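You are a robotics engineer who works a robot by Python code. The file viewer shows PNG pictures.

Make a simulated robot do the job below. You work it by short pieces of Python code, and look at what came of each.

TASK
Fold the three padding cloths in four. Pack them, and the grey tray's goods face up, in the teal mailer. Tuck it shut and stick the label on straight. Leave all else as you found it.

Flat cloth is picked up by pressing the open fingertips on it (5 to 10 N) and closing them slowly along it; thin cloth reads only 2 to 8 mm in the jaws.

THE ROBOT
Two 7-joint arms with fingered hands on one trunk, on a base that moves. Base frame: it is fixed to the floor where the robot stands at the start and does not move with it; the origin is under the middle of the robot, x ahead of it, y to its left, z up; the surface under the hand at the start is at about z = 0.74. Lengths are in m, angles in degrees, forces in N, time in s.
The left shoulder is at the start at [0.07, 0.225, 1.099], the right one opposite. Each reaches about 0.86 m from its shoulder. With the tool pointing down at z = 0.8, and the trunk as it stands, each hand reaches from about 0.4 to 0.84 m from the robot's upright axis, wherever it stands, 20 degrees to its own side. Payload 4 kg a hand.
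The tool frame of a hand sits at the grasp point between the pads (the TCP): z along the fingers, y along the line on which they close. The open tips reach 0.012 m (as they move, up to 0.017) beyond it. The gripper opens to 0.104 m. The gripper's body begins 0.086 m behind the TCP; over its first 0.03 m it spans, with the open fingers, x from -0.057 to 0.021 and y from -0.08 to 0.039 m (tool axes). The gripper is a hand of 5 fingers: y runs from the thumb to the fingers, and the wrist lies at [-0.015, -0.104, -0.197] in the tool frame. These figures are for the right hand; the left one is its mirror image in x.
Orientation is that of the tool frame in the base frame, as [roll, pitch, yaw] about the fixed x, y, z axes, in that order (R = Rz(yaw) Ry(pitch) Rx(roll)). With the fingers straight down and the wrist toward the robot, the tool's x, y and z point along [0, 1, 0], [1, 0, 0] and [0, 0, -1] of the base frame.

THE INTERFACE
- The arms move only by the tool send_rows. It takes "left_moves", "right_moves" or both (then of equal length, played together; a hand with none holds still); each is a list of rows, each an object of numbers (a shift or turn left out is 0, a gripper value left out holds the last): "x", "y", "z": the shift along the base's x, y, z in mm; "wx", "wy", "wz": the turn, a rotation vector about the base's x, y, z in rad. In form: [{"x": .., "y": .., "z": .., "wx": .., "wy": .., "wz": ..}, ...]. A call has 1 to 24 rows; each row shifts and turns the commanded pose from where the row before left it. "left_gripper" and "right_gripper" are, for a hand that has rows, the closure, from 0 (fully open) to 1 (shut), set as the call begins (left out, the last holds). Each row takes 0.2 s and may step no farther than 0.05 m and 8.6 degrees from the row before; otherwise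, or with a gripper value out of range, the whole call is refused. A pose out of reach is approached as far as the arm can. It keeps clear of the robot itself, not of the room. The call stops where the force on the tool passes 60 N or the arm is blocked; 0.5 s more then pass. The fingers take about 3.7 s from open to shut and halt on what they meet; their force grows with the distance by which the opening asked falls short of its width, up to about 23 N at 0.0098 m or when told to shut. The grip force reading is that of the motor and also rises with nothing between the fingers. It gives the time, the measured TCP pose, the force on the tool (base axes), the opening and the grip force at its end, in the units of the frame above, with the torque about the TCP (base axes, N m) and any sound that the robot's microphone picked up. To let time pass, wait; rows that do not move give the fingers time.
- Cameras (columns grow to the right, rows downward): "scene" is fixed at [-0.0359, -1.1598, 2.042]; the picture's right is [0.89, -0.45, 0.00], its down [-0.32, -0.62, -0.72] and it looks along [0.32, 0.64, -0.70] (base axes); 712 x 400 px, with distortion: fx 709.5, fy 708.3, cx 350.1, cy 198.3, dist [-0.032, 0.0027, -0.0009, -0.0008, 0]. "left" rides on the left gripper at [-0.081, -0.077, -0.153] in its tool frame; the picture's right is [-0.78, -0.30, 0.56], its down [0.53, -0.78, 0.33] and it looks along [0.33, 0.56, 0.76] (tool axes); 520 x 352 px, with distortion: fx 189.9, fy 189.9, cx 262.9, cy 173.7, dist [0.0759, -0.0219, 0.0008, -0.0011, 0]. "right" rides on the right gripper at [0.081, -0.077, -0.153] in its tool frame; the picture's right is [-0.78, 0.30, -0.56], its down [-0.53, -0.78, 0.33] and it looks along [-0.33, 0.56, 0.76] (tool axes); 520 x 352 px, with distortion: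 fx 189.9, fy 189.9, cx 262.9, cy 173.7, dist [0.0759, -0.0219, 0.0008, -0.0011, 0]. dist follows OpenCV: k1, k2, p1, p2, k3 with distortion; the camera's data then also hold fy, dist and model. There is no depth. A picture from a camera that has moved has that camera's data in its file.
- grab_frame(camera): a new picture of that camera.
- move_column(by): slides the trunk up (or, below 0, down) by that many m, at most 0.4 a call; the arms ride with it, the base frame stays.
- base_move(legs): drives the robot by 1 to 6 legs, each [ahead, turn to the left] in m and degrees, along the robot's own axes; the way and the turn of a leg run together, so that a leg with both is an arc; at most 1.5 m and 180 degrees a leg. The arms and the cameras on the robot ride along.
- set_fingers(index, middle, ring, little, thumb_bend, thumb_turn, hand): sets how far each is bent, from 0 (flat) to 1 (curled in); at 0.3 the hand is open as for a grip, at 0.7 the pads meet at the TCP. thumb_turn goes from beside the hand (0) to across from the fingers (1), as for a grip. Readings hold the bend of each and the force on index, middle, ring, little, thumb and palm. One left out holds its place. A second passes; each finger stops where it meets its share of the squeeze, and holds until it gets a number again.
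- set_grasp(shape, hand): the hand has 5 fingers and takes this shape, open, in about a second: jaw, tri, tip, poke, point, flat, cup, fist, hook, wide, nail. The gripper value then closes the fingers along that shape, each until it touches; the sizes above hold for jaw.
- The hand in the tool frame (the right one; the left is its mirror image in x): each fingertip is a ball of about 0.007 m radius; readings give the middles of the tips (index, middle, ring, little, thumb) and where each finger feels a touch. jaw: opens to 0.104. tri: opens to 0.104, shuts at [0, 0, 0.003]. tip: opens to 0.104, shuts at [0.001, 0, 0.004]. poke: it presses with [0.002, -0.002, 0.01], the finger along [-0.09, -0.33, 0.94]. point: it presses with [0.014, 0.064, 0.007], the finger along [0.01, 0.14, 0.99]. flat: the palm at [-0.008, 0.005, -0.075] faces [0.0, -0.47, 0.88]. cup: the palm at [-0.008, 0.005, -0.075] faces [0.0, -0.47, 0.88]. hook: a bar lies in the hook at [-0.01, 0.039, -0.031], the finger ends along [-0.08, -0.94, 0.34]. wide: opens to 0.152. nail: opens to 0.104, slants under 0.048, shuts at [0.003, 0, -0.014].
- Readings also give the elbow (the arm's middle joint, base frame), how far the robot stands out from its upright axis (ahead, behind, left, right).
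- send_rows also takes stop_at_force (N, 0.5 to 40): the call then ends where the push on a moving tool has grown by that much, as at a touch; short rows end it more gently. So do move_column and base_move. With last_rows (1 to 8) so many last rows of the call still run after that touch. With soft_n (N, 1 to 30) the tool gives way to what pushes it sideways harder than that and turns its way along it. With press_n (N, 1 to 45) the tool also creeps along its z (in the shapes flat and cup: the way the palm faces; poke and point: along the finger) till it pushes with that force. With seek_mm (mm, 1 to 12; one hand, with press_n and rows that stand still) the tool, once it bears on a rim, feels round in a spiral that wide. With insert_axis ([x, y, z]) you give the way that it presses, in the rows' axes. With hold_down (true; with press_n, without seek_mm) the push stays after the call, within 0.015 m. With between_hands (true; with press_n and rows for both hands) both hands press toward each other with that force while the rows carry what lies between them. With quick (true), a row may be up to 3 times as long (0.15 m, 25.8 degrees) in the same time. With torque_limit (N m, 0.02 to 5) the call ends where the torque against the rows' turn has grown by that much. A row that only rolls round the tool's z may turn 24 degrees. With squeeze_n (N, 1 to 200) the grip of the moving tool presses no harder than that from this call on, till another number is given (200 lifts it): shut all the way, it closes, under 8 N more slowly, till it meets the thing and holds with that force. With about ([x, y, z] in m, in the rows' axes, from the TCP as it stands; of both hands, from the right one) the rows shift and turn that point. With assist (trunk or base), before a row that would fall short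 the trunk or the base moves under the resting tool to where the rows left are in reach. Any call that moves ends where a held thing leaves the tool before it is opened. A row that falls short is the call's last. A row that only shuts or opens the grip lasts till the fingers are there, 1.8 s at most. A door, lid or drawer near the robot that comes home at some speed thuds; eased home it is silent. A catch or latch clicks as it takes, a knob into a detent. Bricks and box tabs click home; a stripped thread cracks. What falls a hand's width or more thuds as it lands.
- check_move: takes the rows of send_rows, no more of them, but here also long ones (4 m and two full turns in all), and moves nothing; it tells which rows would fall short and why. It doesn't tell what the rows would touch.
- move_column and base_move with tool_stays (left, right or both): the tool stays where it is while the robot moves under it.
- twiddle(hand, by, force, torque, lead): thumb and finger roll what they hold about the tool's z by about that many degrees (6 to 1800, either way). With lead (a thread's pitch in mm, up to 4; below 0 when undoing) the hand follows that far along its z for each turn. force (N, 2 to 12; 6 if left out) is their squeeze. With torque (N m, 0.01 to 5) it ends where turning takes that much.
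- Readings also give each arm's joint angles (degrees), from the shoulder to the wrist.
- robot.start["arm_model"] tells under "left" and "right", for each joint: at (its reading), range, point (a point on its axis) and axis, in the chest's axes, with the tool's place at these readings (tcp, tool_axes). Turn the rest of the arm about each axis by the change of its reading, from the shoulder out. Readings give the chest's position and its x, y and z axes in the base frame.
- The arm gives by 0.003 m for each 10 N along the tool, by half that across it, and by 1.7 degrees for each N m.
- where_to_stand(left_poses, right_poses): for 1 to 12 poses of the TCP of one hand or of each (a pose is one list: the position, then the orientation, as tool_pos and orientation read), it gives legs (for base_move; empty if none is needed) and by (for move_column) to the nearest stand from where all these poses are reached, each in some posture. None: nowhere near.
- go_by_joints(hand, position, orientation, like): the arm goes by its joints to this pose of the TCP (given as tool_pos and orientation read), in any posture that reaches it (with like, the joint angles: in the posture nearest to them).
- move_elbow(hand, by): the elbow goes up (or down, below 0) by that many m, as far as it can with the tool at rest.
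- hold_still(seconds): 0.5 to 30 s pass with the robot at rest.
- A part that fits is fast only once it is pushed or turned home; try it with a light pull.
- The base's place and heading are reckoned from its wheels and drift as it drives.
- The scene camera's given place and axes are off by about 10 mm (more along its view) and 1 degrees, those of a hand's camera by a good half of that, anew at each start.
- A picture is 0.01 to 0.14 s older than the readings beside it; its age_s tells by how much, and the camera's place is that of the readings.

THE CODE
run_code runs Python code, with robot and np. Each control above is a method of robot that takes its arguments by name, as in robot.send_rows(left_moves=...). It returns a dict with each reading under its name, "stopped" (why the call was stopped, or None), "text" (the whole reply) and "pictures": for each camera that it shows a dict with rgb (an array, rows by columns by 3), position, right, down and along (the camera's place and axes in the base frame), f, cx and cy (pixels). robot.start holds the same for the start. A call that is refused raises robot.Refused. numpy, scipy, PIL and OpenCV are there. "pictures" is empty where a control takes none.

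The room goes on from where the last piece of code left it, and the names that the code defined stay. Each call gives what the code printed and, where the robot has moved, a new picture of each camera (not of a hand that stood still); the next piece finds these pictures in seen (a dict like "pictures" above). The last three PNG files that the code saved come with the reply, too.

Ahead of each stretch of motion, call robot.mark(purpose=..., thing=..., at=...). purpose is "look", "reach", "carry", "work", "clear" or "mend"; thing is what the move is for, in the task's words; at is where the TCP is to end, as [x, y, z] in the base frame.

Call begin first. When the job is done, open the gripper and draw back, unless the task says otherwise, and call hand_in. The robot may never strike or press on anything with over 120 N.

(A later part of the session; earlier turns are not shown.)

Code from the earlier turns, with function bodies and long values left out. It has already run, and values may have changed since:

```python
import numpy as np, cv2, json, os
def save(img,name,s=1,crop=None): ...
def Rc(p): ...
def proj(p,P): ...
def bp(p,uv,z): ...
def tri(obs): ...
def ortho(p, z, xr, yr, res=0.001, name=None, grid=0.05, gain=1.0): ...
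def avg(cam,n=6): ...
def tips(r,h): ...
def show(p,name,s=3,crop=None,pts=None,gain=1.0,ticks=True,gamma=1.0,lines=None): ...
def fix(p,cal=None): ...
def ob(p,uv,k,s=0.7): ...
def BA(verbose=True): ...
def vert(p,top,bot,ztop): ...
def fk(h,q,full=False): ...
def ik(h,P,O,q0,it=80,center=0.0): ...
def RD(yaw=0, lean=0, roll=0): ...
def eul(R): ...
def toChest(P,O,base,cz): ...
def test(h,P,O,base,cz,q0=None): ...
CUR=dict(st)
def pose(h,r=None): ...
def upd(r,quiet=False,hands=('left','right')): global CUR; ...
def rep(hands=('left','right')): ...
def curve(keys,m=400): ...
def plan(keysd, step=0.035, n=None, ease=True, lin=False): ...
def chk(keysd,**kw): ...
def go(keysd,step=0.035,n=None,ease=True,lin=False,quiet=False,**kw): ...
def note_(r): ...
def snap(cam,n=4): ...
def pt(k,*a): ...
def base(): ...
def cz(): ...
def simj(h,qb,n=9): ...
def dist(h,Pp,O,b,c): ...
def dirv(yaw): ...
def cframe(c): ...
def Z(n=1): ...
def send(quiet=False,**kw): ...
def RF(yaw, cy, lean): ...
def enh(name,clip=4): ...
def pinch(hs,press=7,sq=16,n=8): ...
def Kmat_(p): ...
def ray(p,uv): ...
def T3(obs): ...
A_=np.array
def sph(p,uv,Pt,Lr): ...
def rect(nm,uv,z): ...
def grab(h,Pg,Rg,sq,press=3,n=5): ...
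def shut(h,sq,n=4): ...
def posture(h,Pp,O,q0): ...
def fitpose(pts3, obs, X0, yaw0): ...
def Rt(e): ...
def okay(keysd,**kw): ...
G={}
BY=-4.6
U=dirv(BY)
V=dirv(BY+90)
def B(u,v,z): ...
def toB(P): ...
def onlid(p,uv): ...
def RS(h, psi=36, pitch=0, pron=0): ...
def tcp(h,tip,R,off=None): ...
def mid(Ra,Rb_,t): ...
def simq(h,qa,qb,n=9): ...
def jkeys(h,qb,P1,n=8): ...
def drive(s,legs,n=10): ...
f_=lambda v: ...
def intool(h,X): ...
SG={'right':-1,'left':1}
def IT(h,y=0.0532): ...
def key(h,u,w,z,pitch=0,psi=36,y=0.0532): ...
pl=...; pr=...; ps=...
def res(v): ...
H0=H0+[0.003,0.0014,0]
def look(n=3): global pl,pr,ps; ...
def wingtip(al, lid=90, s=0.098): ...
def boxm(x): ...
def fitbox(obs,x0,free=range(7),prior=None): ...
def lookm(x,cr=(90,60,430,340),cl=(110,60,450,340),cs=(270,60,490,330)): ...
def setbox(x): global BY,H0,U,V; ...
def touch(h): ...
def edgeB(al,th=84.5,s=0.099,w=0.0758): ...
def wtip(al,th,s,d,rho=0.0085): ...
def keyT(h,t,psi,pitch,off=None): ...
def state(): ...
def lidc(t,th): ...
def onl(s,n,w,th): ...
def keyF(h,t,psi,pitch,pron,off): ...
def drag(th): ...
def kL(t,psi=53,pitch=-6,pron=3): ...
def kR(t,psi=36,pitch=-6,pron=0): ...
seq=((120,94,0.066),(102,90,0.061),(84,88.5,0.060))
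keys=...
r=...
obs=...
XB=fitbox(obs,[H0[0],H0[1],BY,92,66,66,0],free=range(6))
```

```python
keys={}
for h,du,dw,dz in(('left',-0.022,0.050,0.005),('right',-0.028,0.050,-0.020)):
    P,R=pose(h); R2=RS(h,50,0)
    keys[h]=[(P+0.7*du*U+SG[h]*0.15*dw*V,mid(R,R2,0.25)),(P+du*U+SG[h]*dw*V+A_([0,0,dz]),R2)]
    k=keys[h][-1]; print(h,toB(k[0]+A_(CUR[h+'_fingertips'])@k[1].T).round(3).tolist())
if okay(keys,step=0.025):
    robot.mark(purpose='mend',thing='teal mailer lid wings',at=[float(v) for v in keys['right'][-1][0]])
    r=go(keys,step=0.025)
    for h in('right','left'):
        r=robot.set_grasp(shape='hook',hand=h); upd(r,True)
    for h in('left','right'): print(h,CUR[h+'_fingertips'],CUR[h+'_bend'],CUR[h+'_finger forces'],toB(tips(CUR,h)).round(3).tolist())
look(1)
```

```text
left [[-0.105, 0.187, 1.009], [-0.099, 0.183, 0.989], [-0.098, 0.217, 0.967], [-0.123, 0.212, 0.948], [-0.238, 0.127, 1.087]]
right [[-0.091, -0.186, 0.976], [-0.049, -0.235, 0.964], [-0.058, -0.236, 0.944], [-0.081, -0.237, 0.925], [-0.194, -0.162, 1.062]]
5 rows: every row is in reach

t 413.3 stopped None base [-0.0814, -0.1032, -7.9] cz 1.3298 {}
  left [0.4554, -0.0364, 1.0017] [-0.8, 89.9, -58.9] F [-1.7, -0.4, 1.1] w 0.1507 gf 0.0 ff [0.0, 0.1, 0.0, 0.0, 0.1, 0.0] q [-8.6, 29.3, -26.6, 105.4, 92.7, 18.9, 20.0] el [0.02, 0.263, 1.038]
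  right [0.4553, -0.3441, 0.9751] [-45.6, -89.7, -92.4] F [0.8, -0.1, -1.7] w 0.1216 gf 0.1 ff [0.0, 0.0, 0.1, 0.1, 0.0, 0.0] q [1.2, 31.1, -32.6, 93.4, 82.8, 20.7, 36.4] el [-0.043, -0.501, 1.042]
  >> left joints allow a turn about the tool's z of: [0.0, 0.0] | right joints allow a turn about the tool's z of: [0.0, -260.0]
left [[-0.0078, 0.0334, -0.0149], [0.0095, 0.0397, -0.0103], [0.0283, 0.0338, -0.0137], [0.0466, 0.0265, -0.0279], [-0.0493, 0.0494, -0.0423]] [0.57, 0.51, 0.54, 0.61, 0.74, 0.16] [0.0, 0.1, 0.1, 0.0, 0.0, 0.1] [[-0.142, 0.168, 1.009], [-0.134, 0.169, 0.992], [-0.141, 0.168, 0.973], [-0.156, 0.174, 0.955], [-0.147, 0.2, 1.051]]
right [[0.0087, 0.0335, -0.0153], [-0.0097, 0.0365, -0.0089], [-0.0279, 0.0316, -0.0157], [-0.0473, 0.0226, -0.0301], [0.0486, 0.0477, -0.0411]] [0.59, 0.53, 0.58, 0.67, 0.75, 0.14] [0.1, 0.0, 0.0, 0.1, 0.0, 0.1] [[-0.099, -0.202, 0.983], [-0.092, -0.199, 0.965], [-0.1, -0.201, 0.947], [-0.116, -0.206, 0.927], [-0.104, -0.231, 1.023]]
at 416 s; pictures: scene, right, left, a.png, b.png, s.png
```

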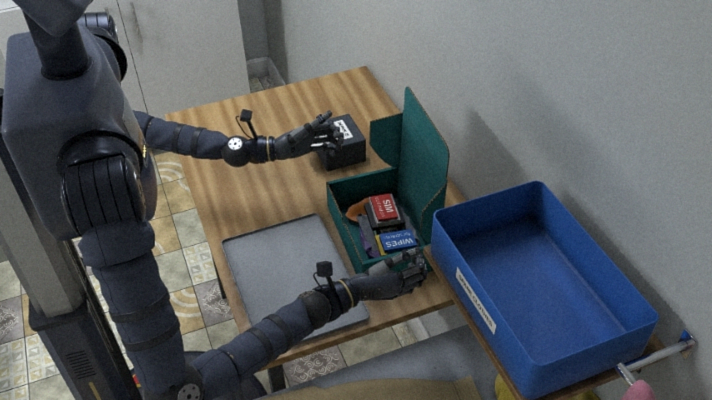

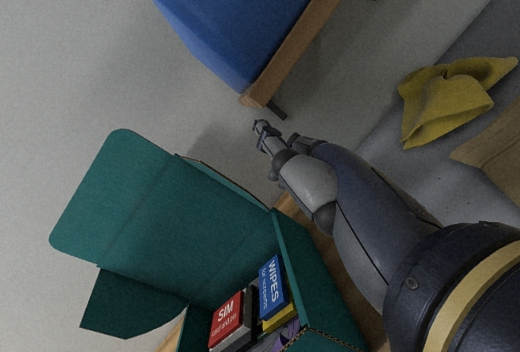

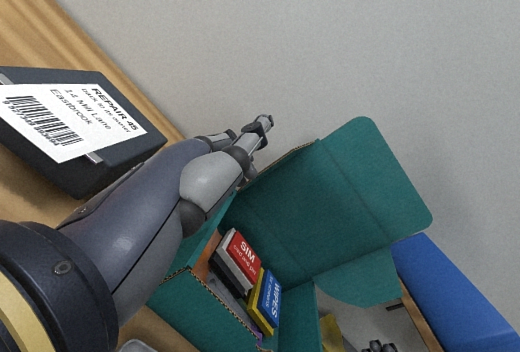

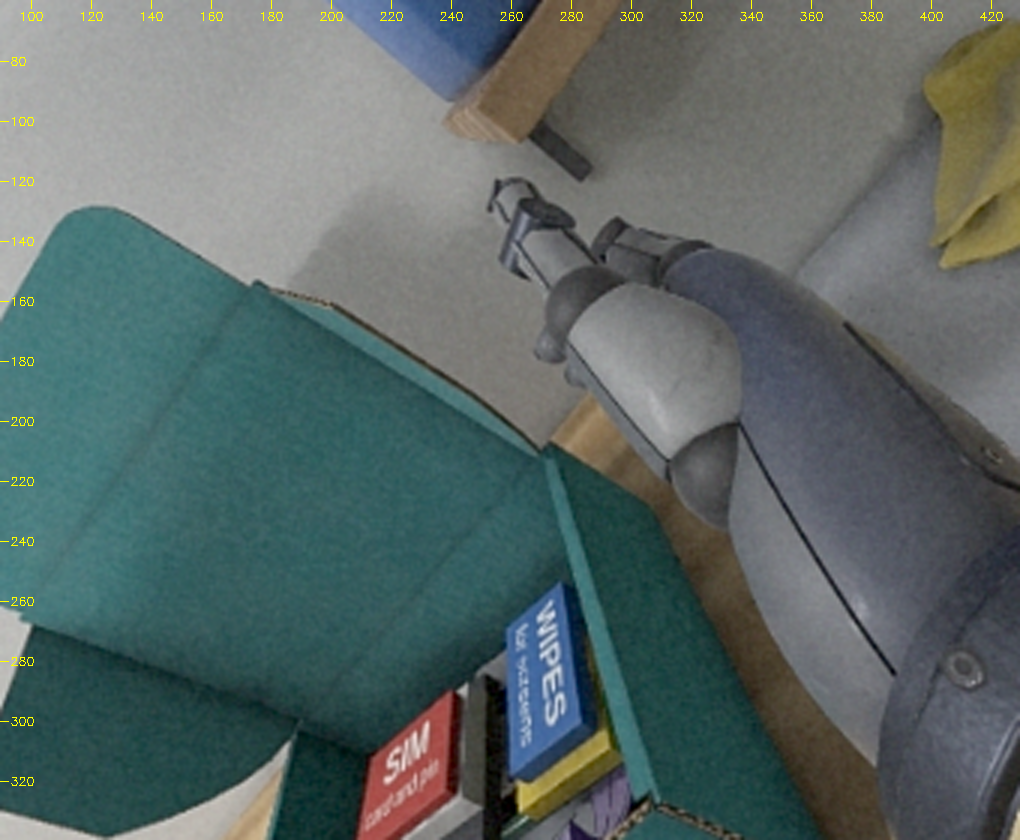

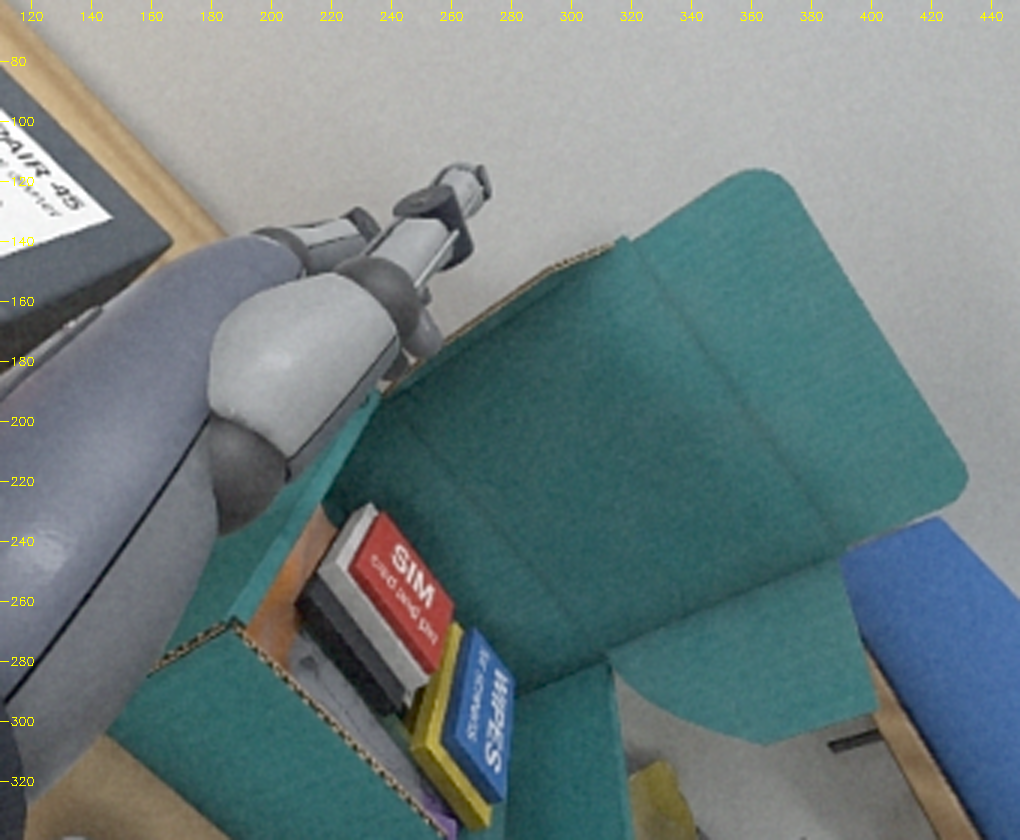

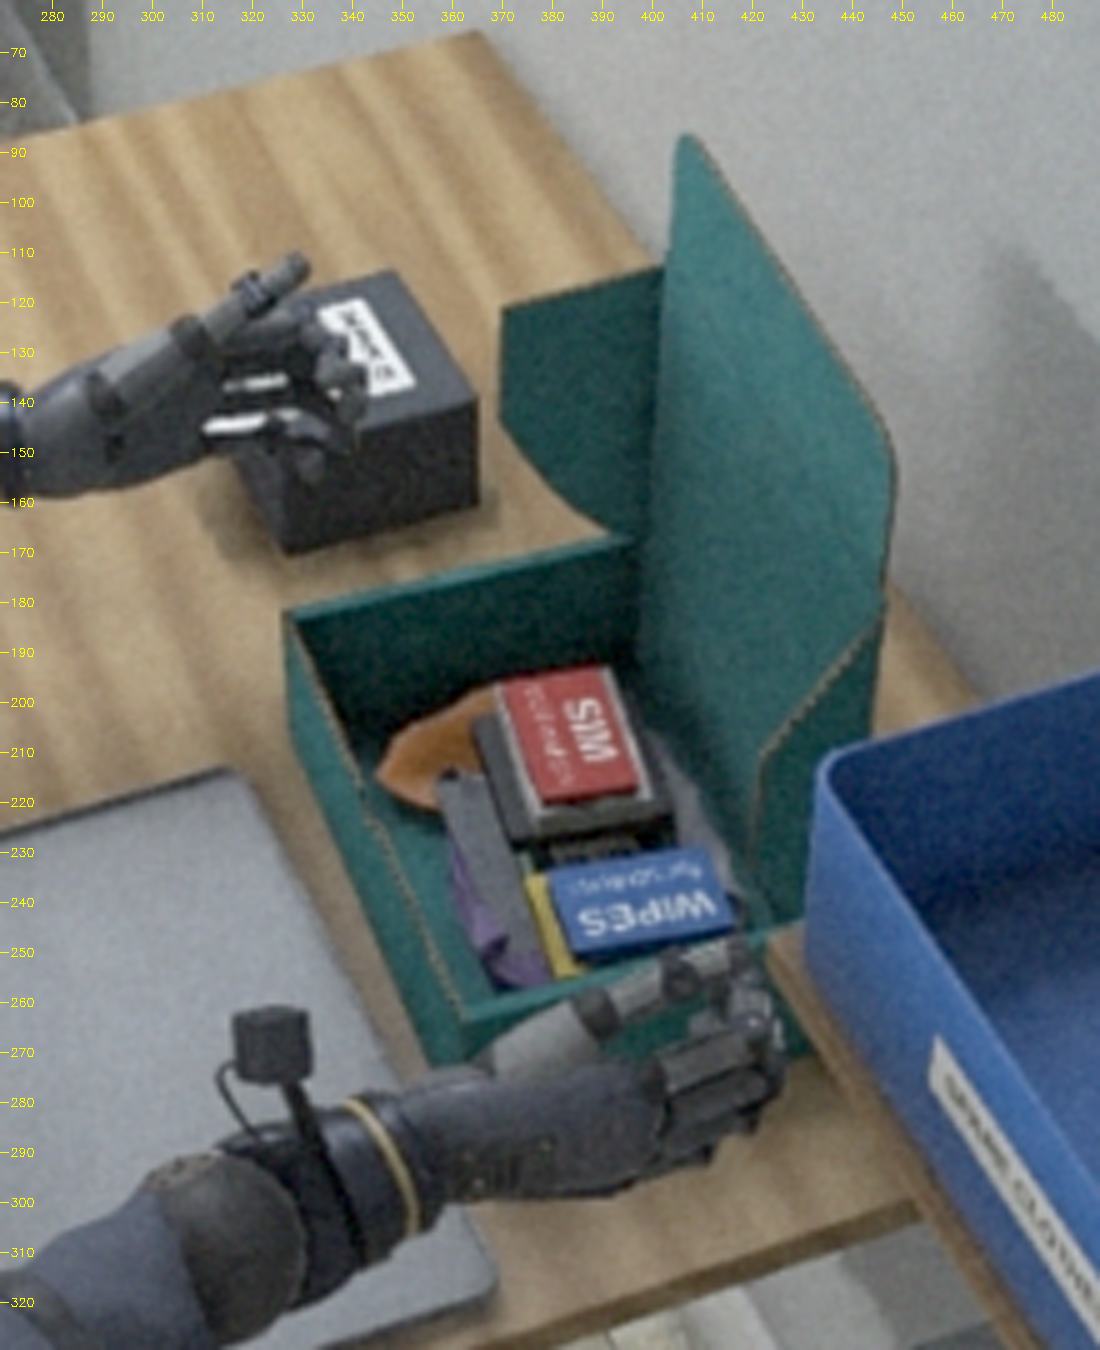

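```python
for h in('left','right'):
    r=robot.set_fingers(thumb_bend=0.05,thumb_turn=0.35,hand=h); upd(r,True)
for h in('left','right'): print(h,CUR[h+'_fingertips'],CUR[h+'_bend'],CUR[h+'_finger forces'],toB(tips(CUR,h)).round(3).tolist())
# wing profile from the earlier pictures
def wingcoords(p,uv,sg,x):
    D,_=boxm(x); a=x[4] if sg>0 else x[5]
    O=D['Lh' if sg>0 else 'Rh']; d=(D['Lc']-D['Lh'])/0.174; e=(D['Lk' if sg>0 else 'Rk']-O-0.075*d)/0.0758; N=np.cross(d,e)
    q=fix(p); dd=ray(q,uv); t=((O-q['position'])@N)/(dd@N); P=q['position']+dd*t[:,None]
    return np.c_[(P-O)@d,(P-O)@e].round(4)
print(wingcoords(pl,[(313,277),(320,287),(330,296),(345,303.5),(364,308),(402,295.5)],-1,XB))
print(wingcoords(pr,[(189,303),(182,313),(170,322),(152,332),(126,338.5)],1,XB))
```

```text
left [[-0.0077, 0.0331, -0.0166], [0.0097, 0.0372, -0.0095], [0.0276, 0.0315, -0.015], [0.0466, 0.0213, -0.0297], [-0.0875, -0.0641, -0.0456]] [0.59, 0.53, 0.57, 0.67, 0.09, 0.33] [0.0, 0.0, 0.1, 0.0, 0.0, 0.1] [[-0.143, 0.17, 1.009], [-0.136, 0.167, 0.992], [-0.143, 0.167, 0.974], [-0.161, 0.172, 0.955], [-0.236, 0.129, 1.089]]
right [[0.0087, 0.0335, -0.0153], [-0.0097, 0.0365, -0.0089], [-0.0279, 0.0316, -0.0157], [-0.0473, 0.0226, -0.0301], [0.0876, -0.0374, -0.0342]] [0.59, 0.53, 0.58, 0.67, 0.32, 0.3] [0.0, 0.0, 0.0, 0.0, 0.0, 0.0] [[-0.099, -0.202, 0.983], [-0.092, -0.199, 0.965], [-0.1, -0.201, 0.947], [-0.116, -0.206, 0.927], [-0.165, -0.171, 1.062]]
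[[0.0049 0.0014]
 [0.0119 0.0223]
 [0.0248 0.0417]
 [0.0464 0.0595]
 [0.0743 0.0735]
 [0.139  0.0734]]
[[0.0019 0.0033]
 [0.0077 0.0207]
 [0.0222 0.0374]
 [0.0436 0.0557]
 [0.0756 0.0706]]
at 419 s; pictures: scene, right, left
```

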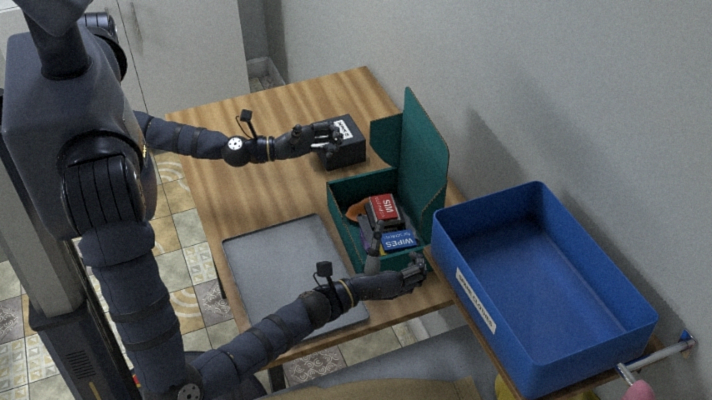

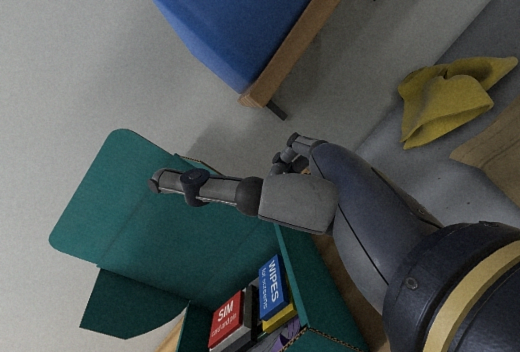

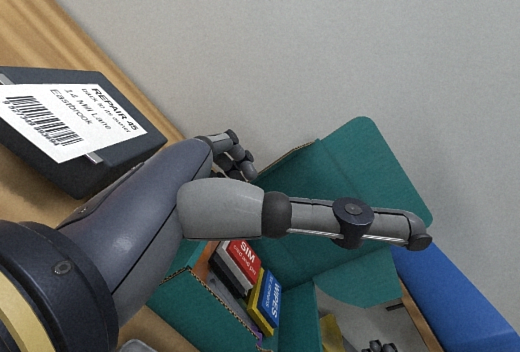

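```python
oK={'left':A_([0.0466,0.0213,-0.0297]),'right':A_([-0.0473,0.0226,-0.0301])}
def kH(h,t,pitch=5,psi=46): return keyF(h,t,psi,pitch,0,oK[h])
keys={'left':[kH('left',t,p,s_) for t,p,s_ in(((-0.105,0.176,0.985),2,49),((-0.050,0.174,1.008),4,48),((-0.003,0.160,1.017),5,46),((0.019,0.137,1.019),5,46),((0.021,0.106,1.019),5,46))],
      'right':[kH('right',t,p,s_) for t,p,s_ in(((-0.078,0.182,0.942),2,49),((-0.042,0.169,0.962),4,48),((-0.005,0.156,0.998),5,46),((0.019,0.137,1.017),5,46),((0.021,0.106,1.019),5,46))]}
okay(keys,step=0.018)
def pull(th,w=0.106):
    return {h:kH(h,onl(np.interp(th,[43,90],[0.107,0.113]),-0.0085,w,th),np.interp(th,[43,88],[-28,5])) for h in('left','right')}
ths=(88,79,70,61,52,43)
okay({h:keys[h]+[pull(t)[h] for t in ths] for h in keys},step=0.03)
for nm,kk in(('in',{h:keys[h][-1] for h in keys}),('43',pull(43))):
    for h in kk:
        k=kk[h]; sx=1 if h=='right' else -1
        print(nm,h,toB(k[0]+A_(CUR[h+'_fingertips'])@k[1].T).round(3).tolist(),'palm',toB(k[0]+k[1]@A_([-0.008*sx,0.005,-0.075])).round(3),'wrist',toB(k[0]+k[1]@A_([-0.015*sx,-0.104,-0.197])).round(3))
```

```text
15 rows: every row is in reach

16 rows: every row is in reach

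in left [[0.043, 0.105, 1.072], [0.05, 0.102, 1.054], [0.04, 0.102, 1.036], [0.021, 0.106, 1.019], [-0.04, 0.058, 1.159]] palm [[-0.019  0.127  1.061]] wrist [[-0.182  0.139  1.068]]
in right [[0.044, -0.103, 1.073], [0.049, -0.1, 1.054], [0.039, -0.102, 1.037], [0.021, -0.106, 1.019], [-0.013, -0.067, 1.157]] palm [[-0.019 -0.126  1.062]] wrist [[-0.182 -0.138  1.069]]
43 left [[-0.082, 0.105, 1.04], [-0.067, 0.102, 1.029], [-0.066, 0.102, 1.009], [-0.072, 0.106, 0.984], [-0.199, 0.058, 1.069]] palm [[-0.129  0.127  0.998]] wrist [[-0.27   0.139  0.915]]
43 right [[-0.083, -0.103, 1.042], [-0.068, -0.1, 1.029], [-0.067, -0.102, 1.009], [-0.072, -0.106, 0.984], [-0.176, -0.067, 1.082]] palm [[-0.13  -0.126  0.998]] wrist [[-0.27  -0.138  0.916]]
at 419 s; pictures: scene
```

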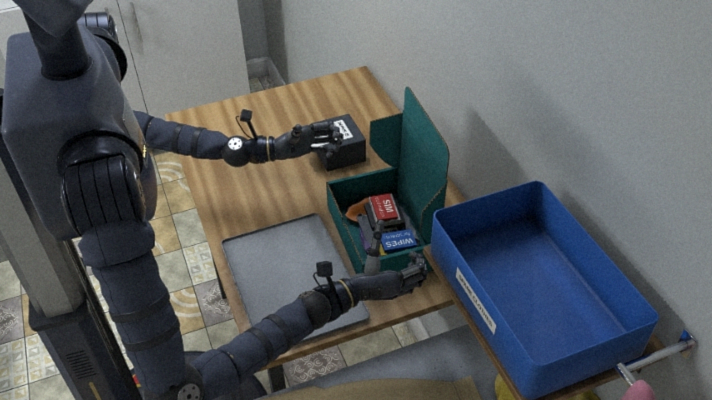

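```python
robot.mark(purpose='reach',thing='teal mailer lid',at=[float(v) for v in keys['right'][-1][0]])
r=go({h:keys[h][:4] for h in keys},step=0.018,quiet=True); state()
if not r['stopped'] and max(CUR['left_finger forces']+CUR['right_finger forces'])<3:
    r=go({h:[kH(h,(0.016,0.106,1.019))] for h in keys},n=6,ease=False,stop_at_force=8); state()
look(1)
```

```text
left touch [None, None, [0.0842, 0.1725, 1.0278], None, None] tip [0.0417 0.1359 1.0708] bend [0.59, 0.53, 0.57, 0.67, 0.08, 0.33] ff [0.0, 0.0, 0.0, 0.0, 0.1, 0.3] off [-0.0077, 0.0331, -0.0166]
right touch [None, None, None, [0.0521, -0.1651, 1.0123], None] tip [ 0.0417 -0.1338  1.071 ] bend [0.59, 0.53, 0.58, 0.67, 0.0, 0.37] ff [0.1, 0.0, 0.0, 0.0, 0.0, 0.1] off [0.0087, 0.0335, -0.0153]
t 424.3 stopped None base [-0.0814, -0.1032, -7.9] cz 1.3298 {}
  left [0.6273, -0.1265, 1.0652] [-135.7, 85.3, 170.3] F [-1.6, 4.4, 1.9] w 0.1142 gf 0.9 ff [0.0, 0.0, 0.0, 0.0, 0.1, 0.7] q [30.2, 21.8, -45.3, 85.0, 140.2, 31.0, -13.4] el [0.206, 0.191, 1.068]
  right [0.608, -0.2643, 1.0664] [-132.5, -85.1, -9.6] F [-0.6, -1.3, -2.2] w 0.1146 gf 0.8 ff [0.0, 0.1, 0.0, 0.0, 0.0, 0.5] q [30.8, 18.8, -45.8, 83.7, 139.8, 31.7, -14.4] el [0.117, -0.455, 1.065]
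  >> left joints allow a turn about the tool's z of: [10.0, -10.0] | right joints allow a turn about the tool's z of: [10.0, -280.0]
left touch [None, None, [0.0804, 0.1422, 1.0293], None, None] tip [0.0378 0.1054 1.072 ] bend [0.59, 0.53, 0.57, 0.67, 0.07, 0.33] ff [0.0, 0.0, 0.0, 0.0, 0.1, 0.7] off [-0.0077, 0.0331, -0.0166]
right touch [None, None, None, [0.0501, -0.1342, 1.0151], None] tip [ 0.0395 -0.103   1.0738] bend [0.59, 0.53, 0.58, 0.67, 0.0, 0.37] ff [0.0, 0.1, 0.0, 0.0, 0.0, 0.5] off [0.0087, 0.0335, -0.0153]
at 424 s; pictures: scene, right, left, a.png, b.png, s.png
```

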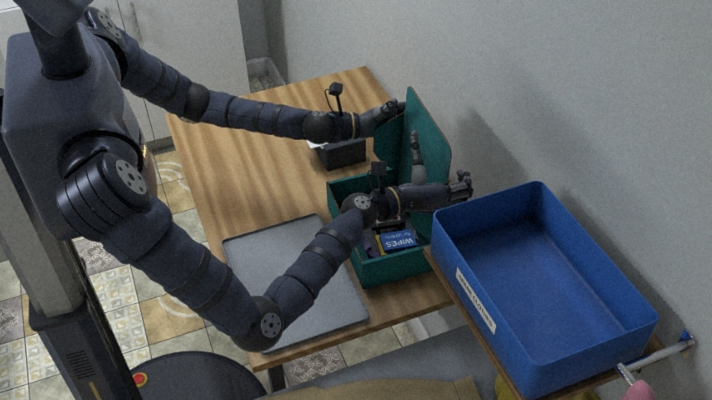

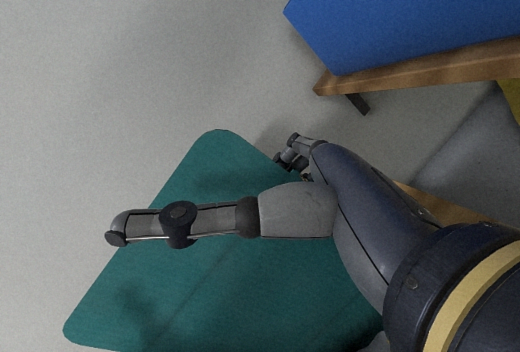

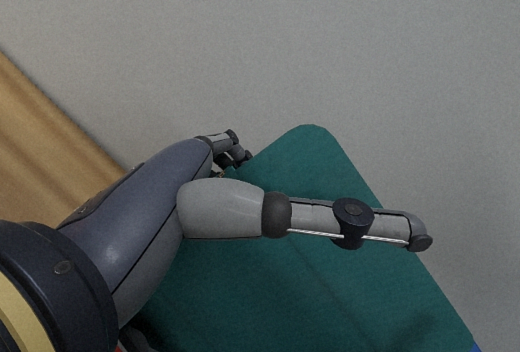

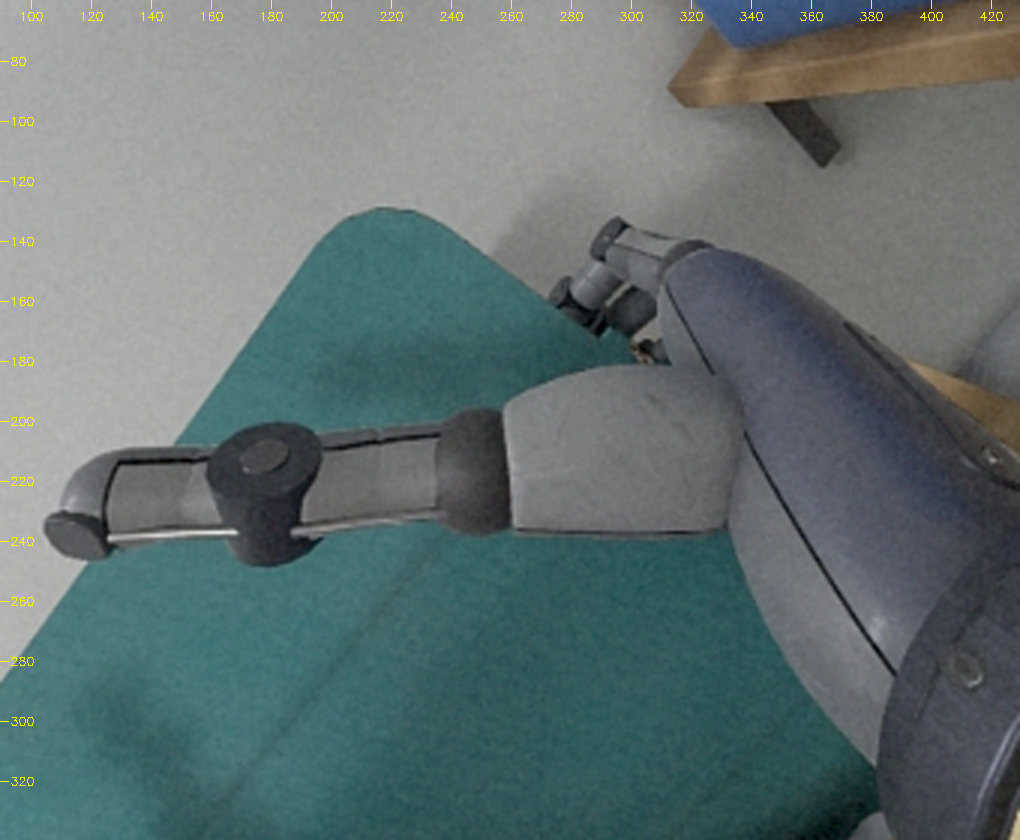

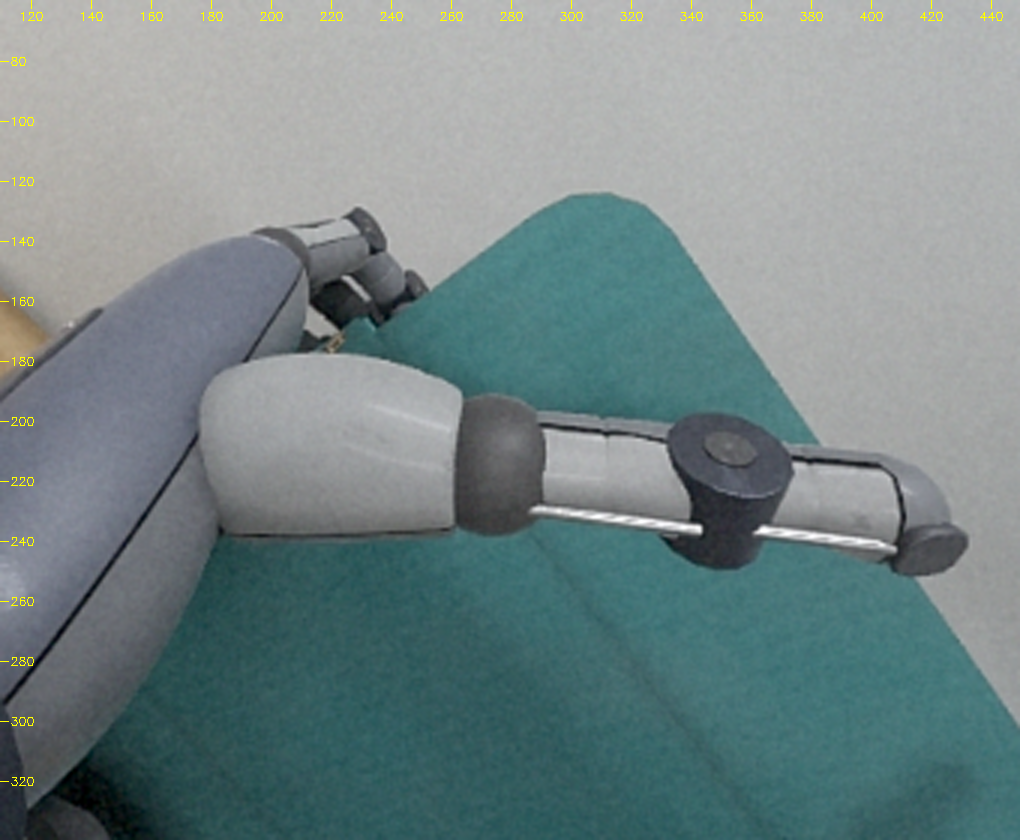

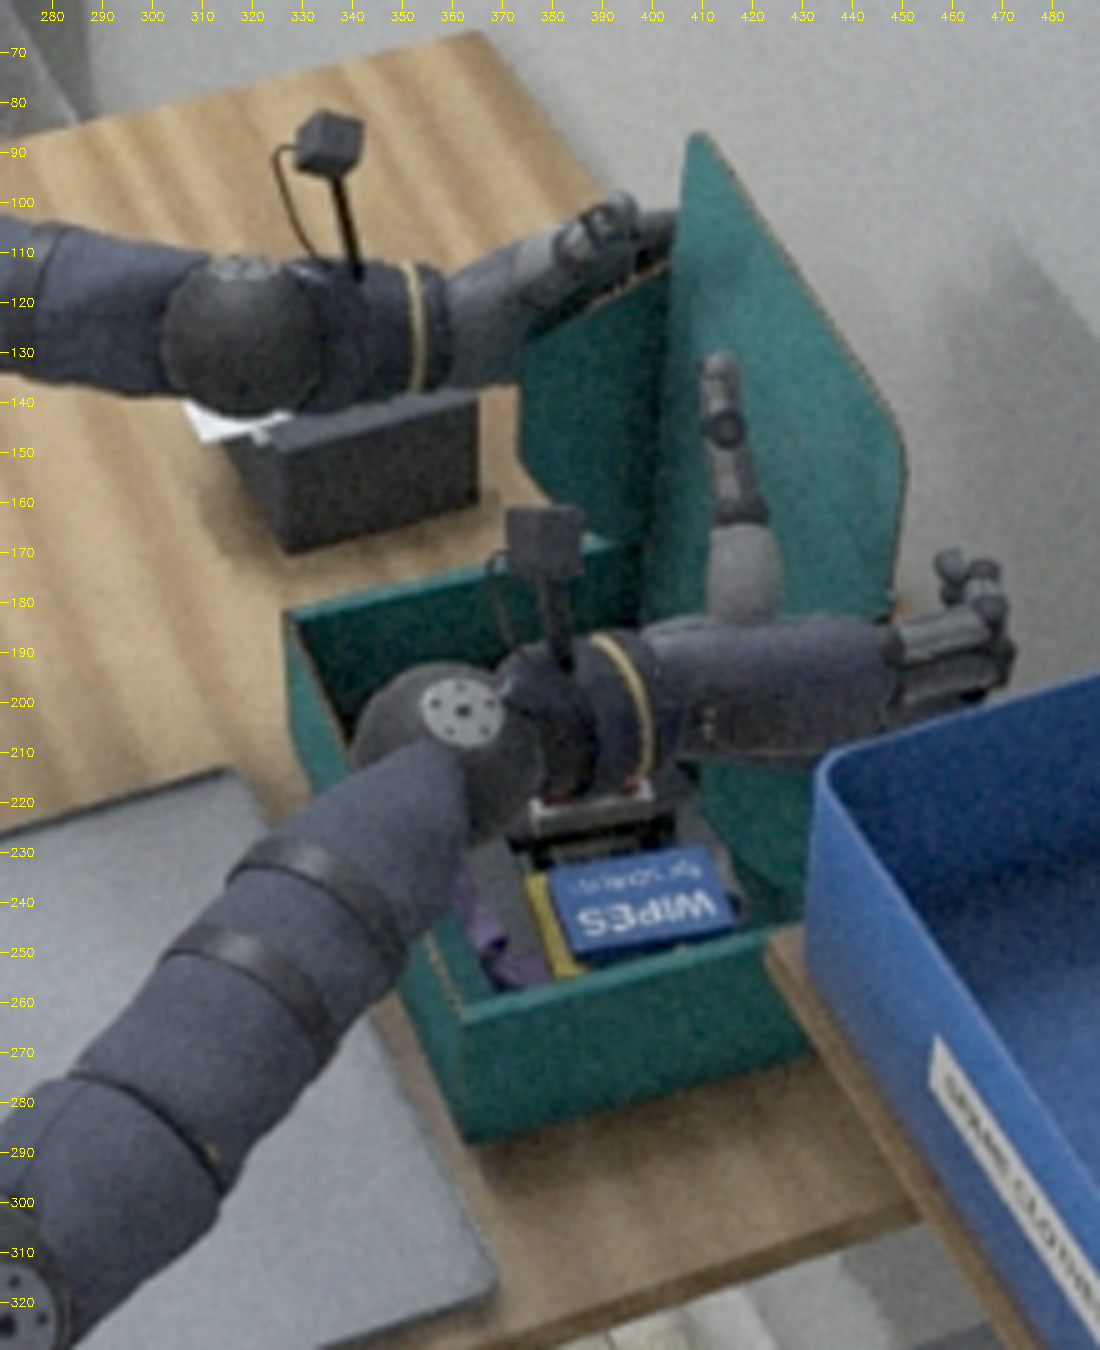

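```python
for k in ('left_touch','right_touch'): CUR.pop(k,None)
def boxm2(x):
    D,L=boxm(x)
    for sg,n_ in((1,'L'),(-1,'R')):
        O=D[n_+'h']; d=(D['Lc']-D['Lh'])/0.174; e=(D[n_+'k']-O-0.075*d)/0.0758
        L.append([O+s_*d+w_*e for s_,w_ in((0.003,0.002),(0.010,0.0215),(0.0235,0.040),(0.045,0.058),(0.075,0.0758))])
    return D,L
ps=snap('scene',6)
obs=[(ps,'Lk',(373.5,152)),(ps,'Lr',(403.5,112.5)),(ps,'FL',(326,181.5)),(ps,'FRb',(364.5,288.5))]
x=fitbox(obs,[*XB[:3],92,97,97,0],free=[3,4])
D,L=boxm2(x); show(fix(ps),'s.png',s=8,crop=(350,100,470,260),gamma=0.55,lines=L); show(fix(ps),'a.png',s=8,crop=(350,100,470,260),gamma=0.55)
```

```text
fit [ 0.5926 -0.1927] [-8.1 92.3 98.4 97.   0. ] res [-1.   0.8  0.7 -0.6  0.2  0.7 -1.3  0.6]
at 424 s; pictures: s.png, a.png
```

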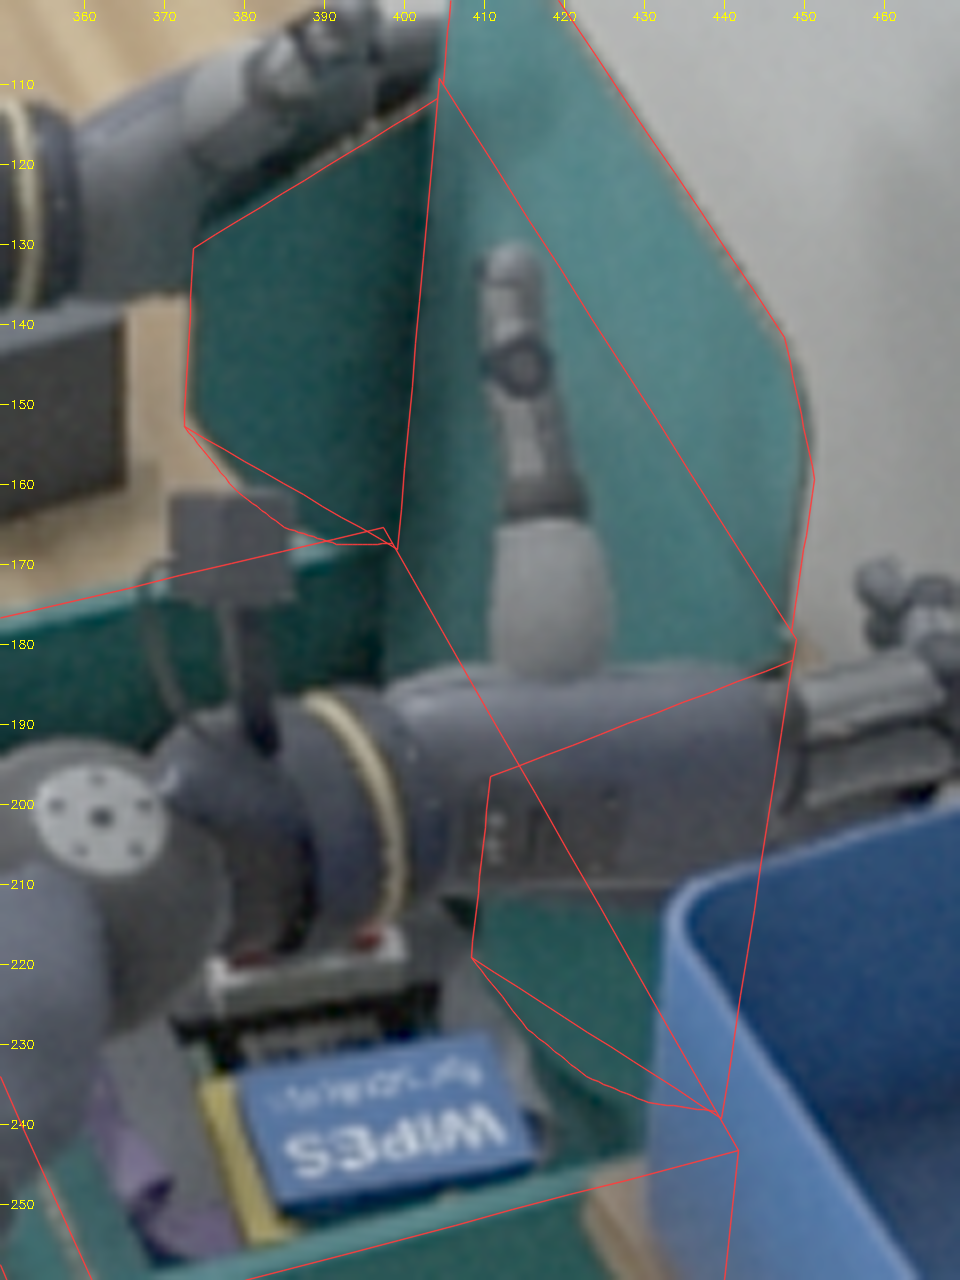

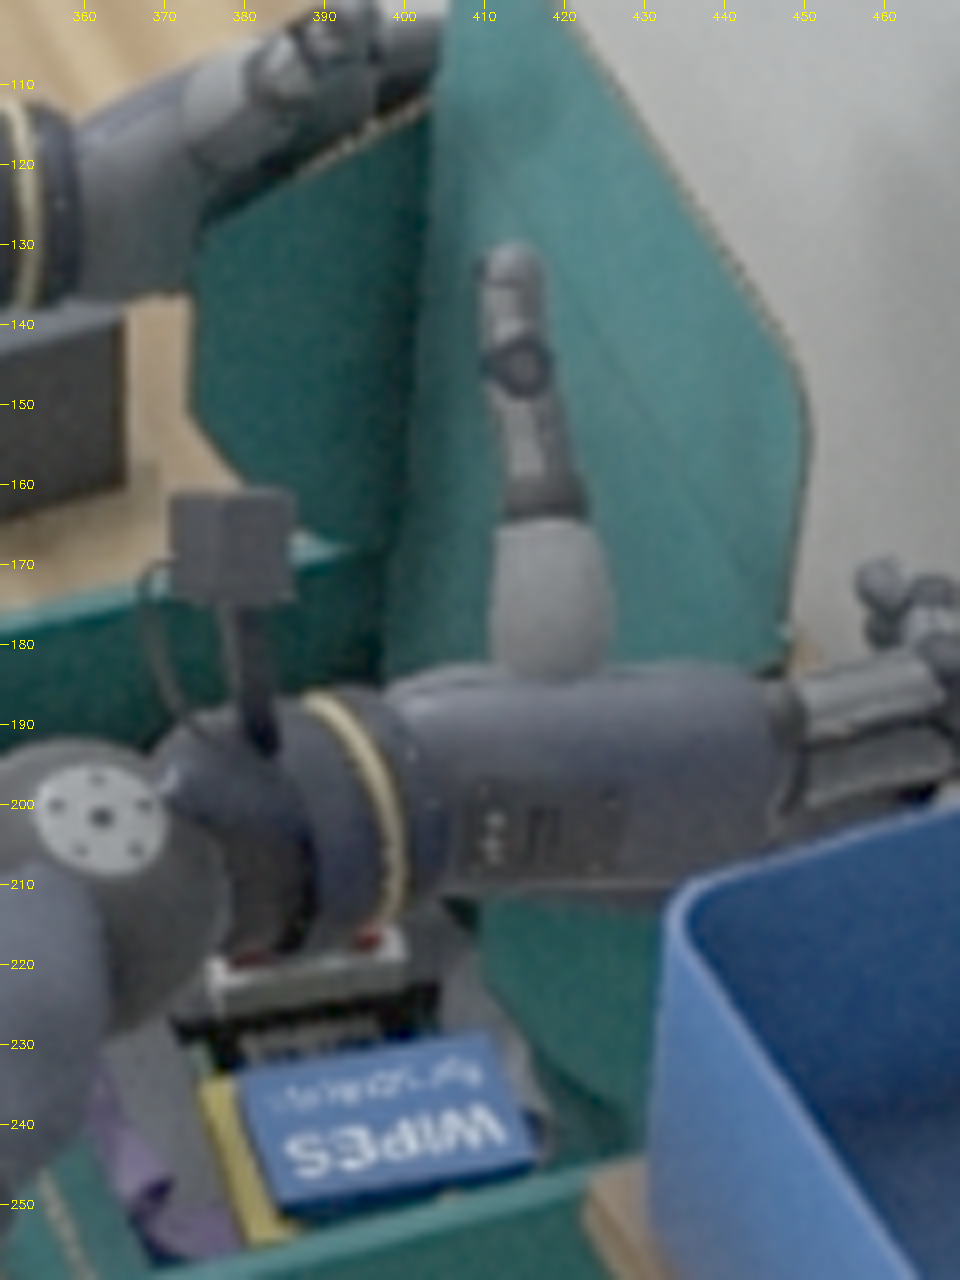

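```python
def state():
    for h in('left','right'):
        tt=[None if (t is None or f_<0.3) else t.tolist() for t,f_ in zip(touch(h),CUR[h+'_finger forces'])]
        print(h,'ff',CUR[h+'_finger forces'],'bend',CUR[h+'_bend'],'touch',tt,'\n   tips',toB(tips(CUR,h)).round(3).tolist())
ths=(88,79,70)
keys={h:[pull(t)[h] for t in ths] for h in('left','right')}
robot.mark(purpose='work',thing='teal mailer lid',at=[float(v) for v in keys['right'][-1][0]])
r=go(keys,step=0.012); state(); look(1)
x=XB.copy(); x[3:6]=70,97,97; D,L=boxm2(x); show(fix(ps),'s.png',s=5,crop=(270,60,490,330),gamma=0.6,lines=L)
```

```text
t 426.4 stopped None base [-0.0814, -0.1032, -7.9] cz 1.3307 {}
  left [0.5717, -0.1198, 1.0585] [47.2, 82.2, -7.3] F [1.1, 0.4, 4.4] w 0.1142 gf 1.6 ff [0.0, 0.0, 0.1, 2.1, 0.0, 0.4] q [16.2, 17.7, -36.4, 87.5, 96.7, 25.1, 13.8] el [0.139, 0.18, 1.03]
  right [0.551, -0.2561, 1.0593] [47.1, -81.5, 171.3] F [1.7, -0.5, -1.6] w 0.1146 gf 1.1 ff [0.1, 0.0, 0.0, 1.2, 0.0, 0.3] q [18.2, 16.9, -40.3, 86.2, 96.4, 28.2, 14.5] el [0.059, -0.437, 1.032]
  >> left_touch: [-, -, -, [0.0465, 0.0195, -0.0329], -] | right_touch: [-, -, -, [-0.0471, 0.0179, -0.0331], -] | left joints allow a turn about the tool's z of: [250.0, -40.0] | right joints allow a turn about the tool's z of: [40.0, -360.0]
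left ff [0.0, 0.0, 0.1, 2.1, 0.0, 0.4] bend [0.59, 0.53, 0.57, 0.67, 0.07, 0.33] touch [None, None, None, [-0.0332, 0.1065, 1.0113], None] 
   tips [[-0.02, 0.104, 1.068], [-0.01, 0.102, 1.052], [-0.015, 0.102, 1.033], [-0.029, 0.107, 1.013], [-0.12, 0.057, 1.134]]
right ff [0.1, 0.0, 0.0, 1.2, 0.0, 0.3] bend [0.59, 0.53, 0.58, 0.66, 0.0, 0.37] touch [None, None, None, [-0.0349, -0.1051, 1.0113], None] 
   tips [[-0.02, -0.103, 1.07], [-0.011, -0.1, 1.053], [-0.016, -0.102, 1.034], [-0.03, -0.105, 1.014], [-0.125, -0.057, 1.134]]
at 427 s; pictures: scene, right, left, a.png, b.png, s.png
```

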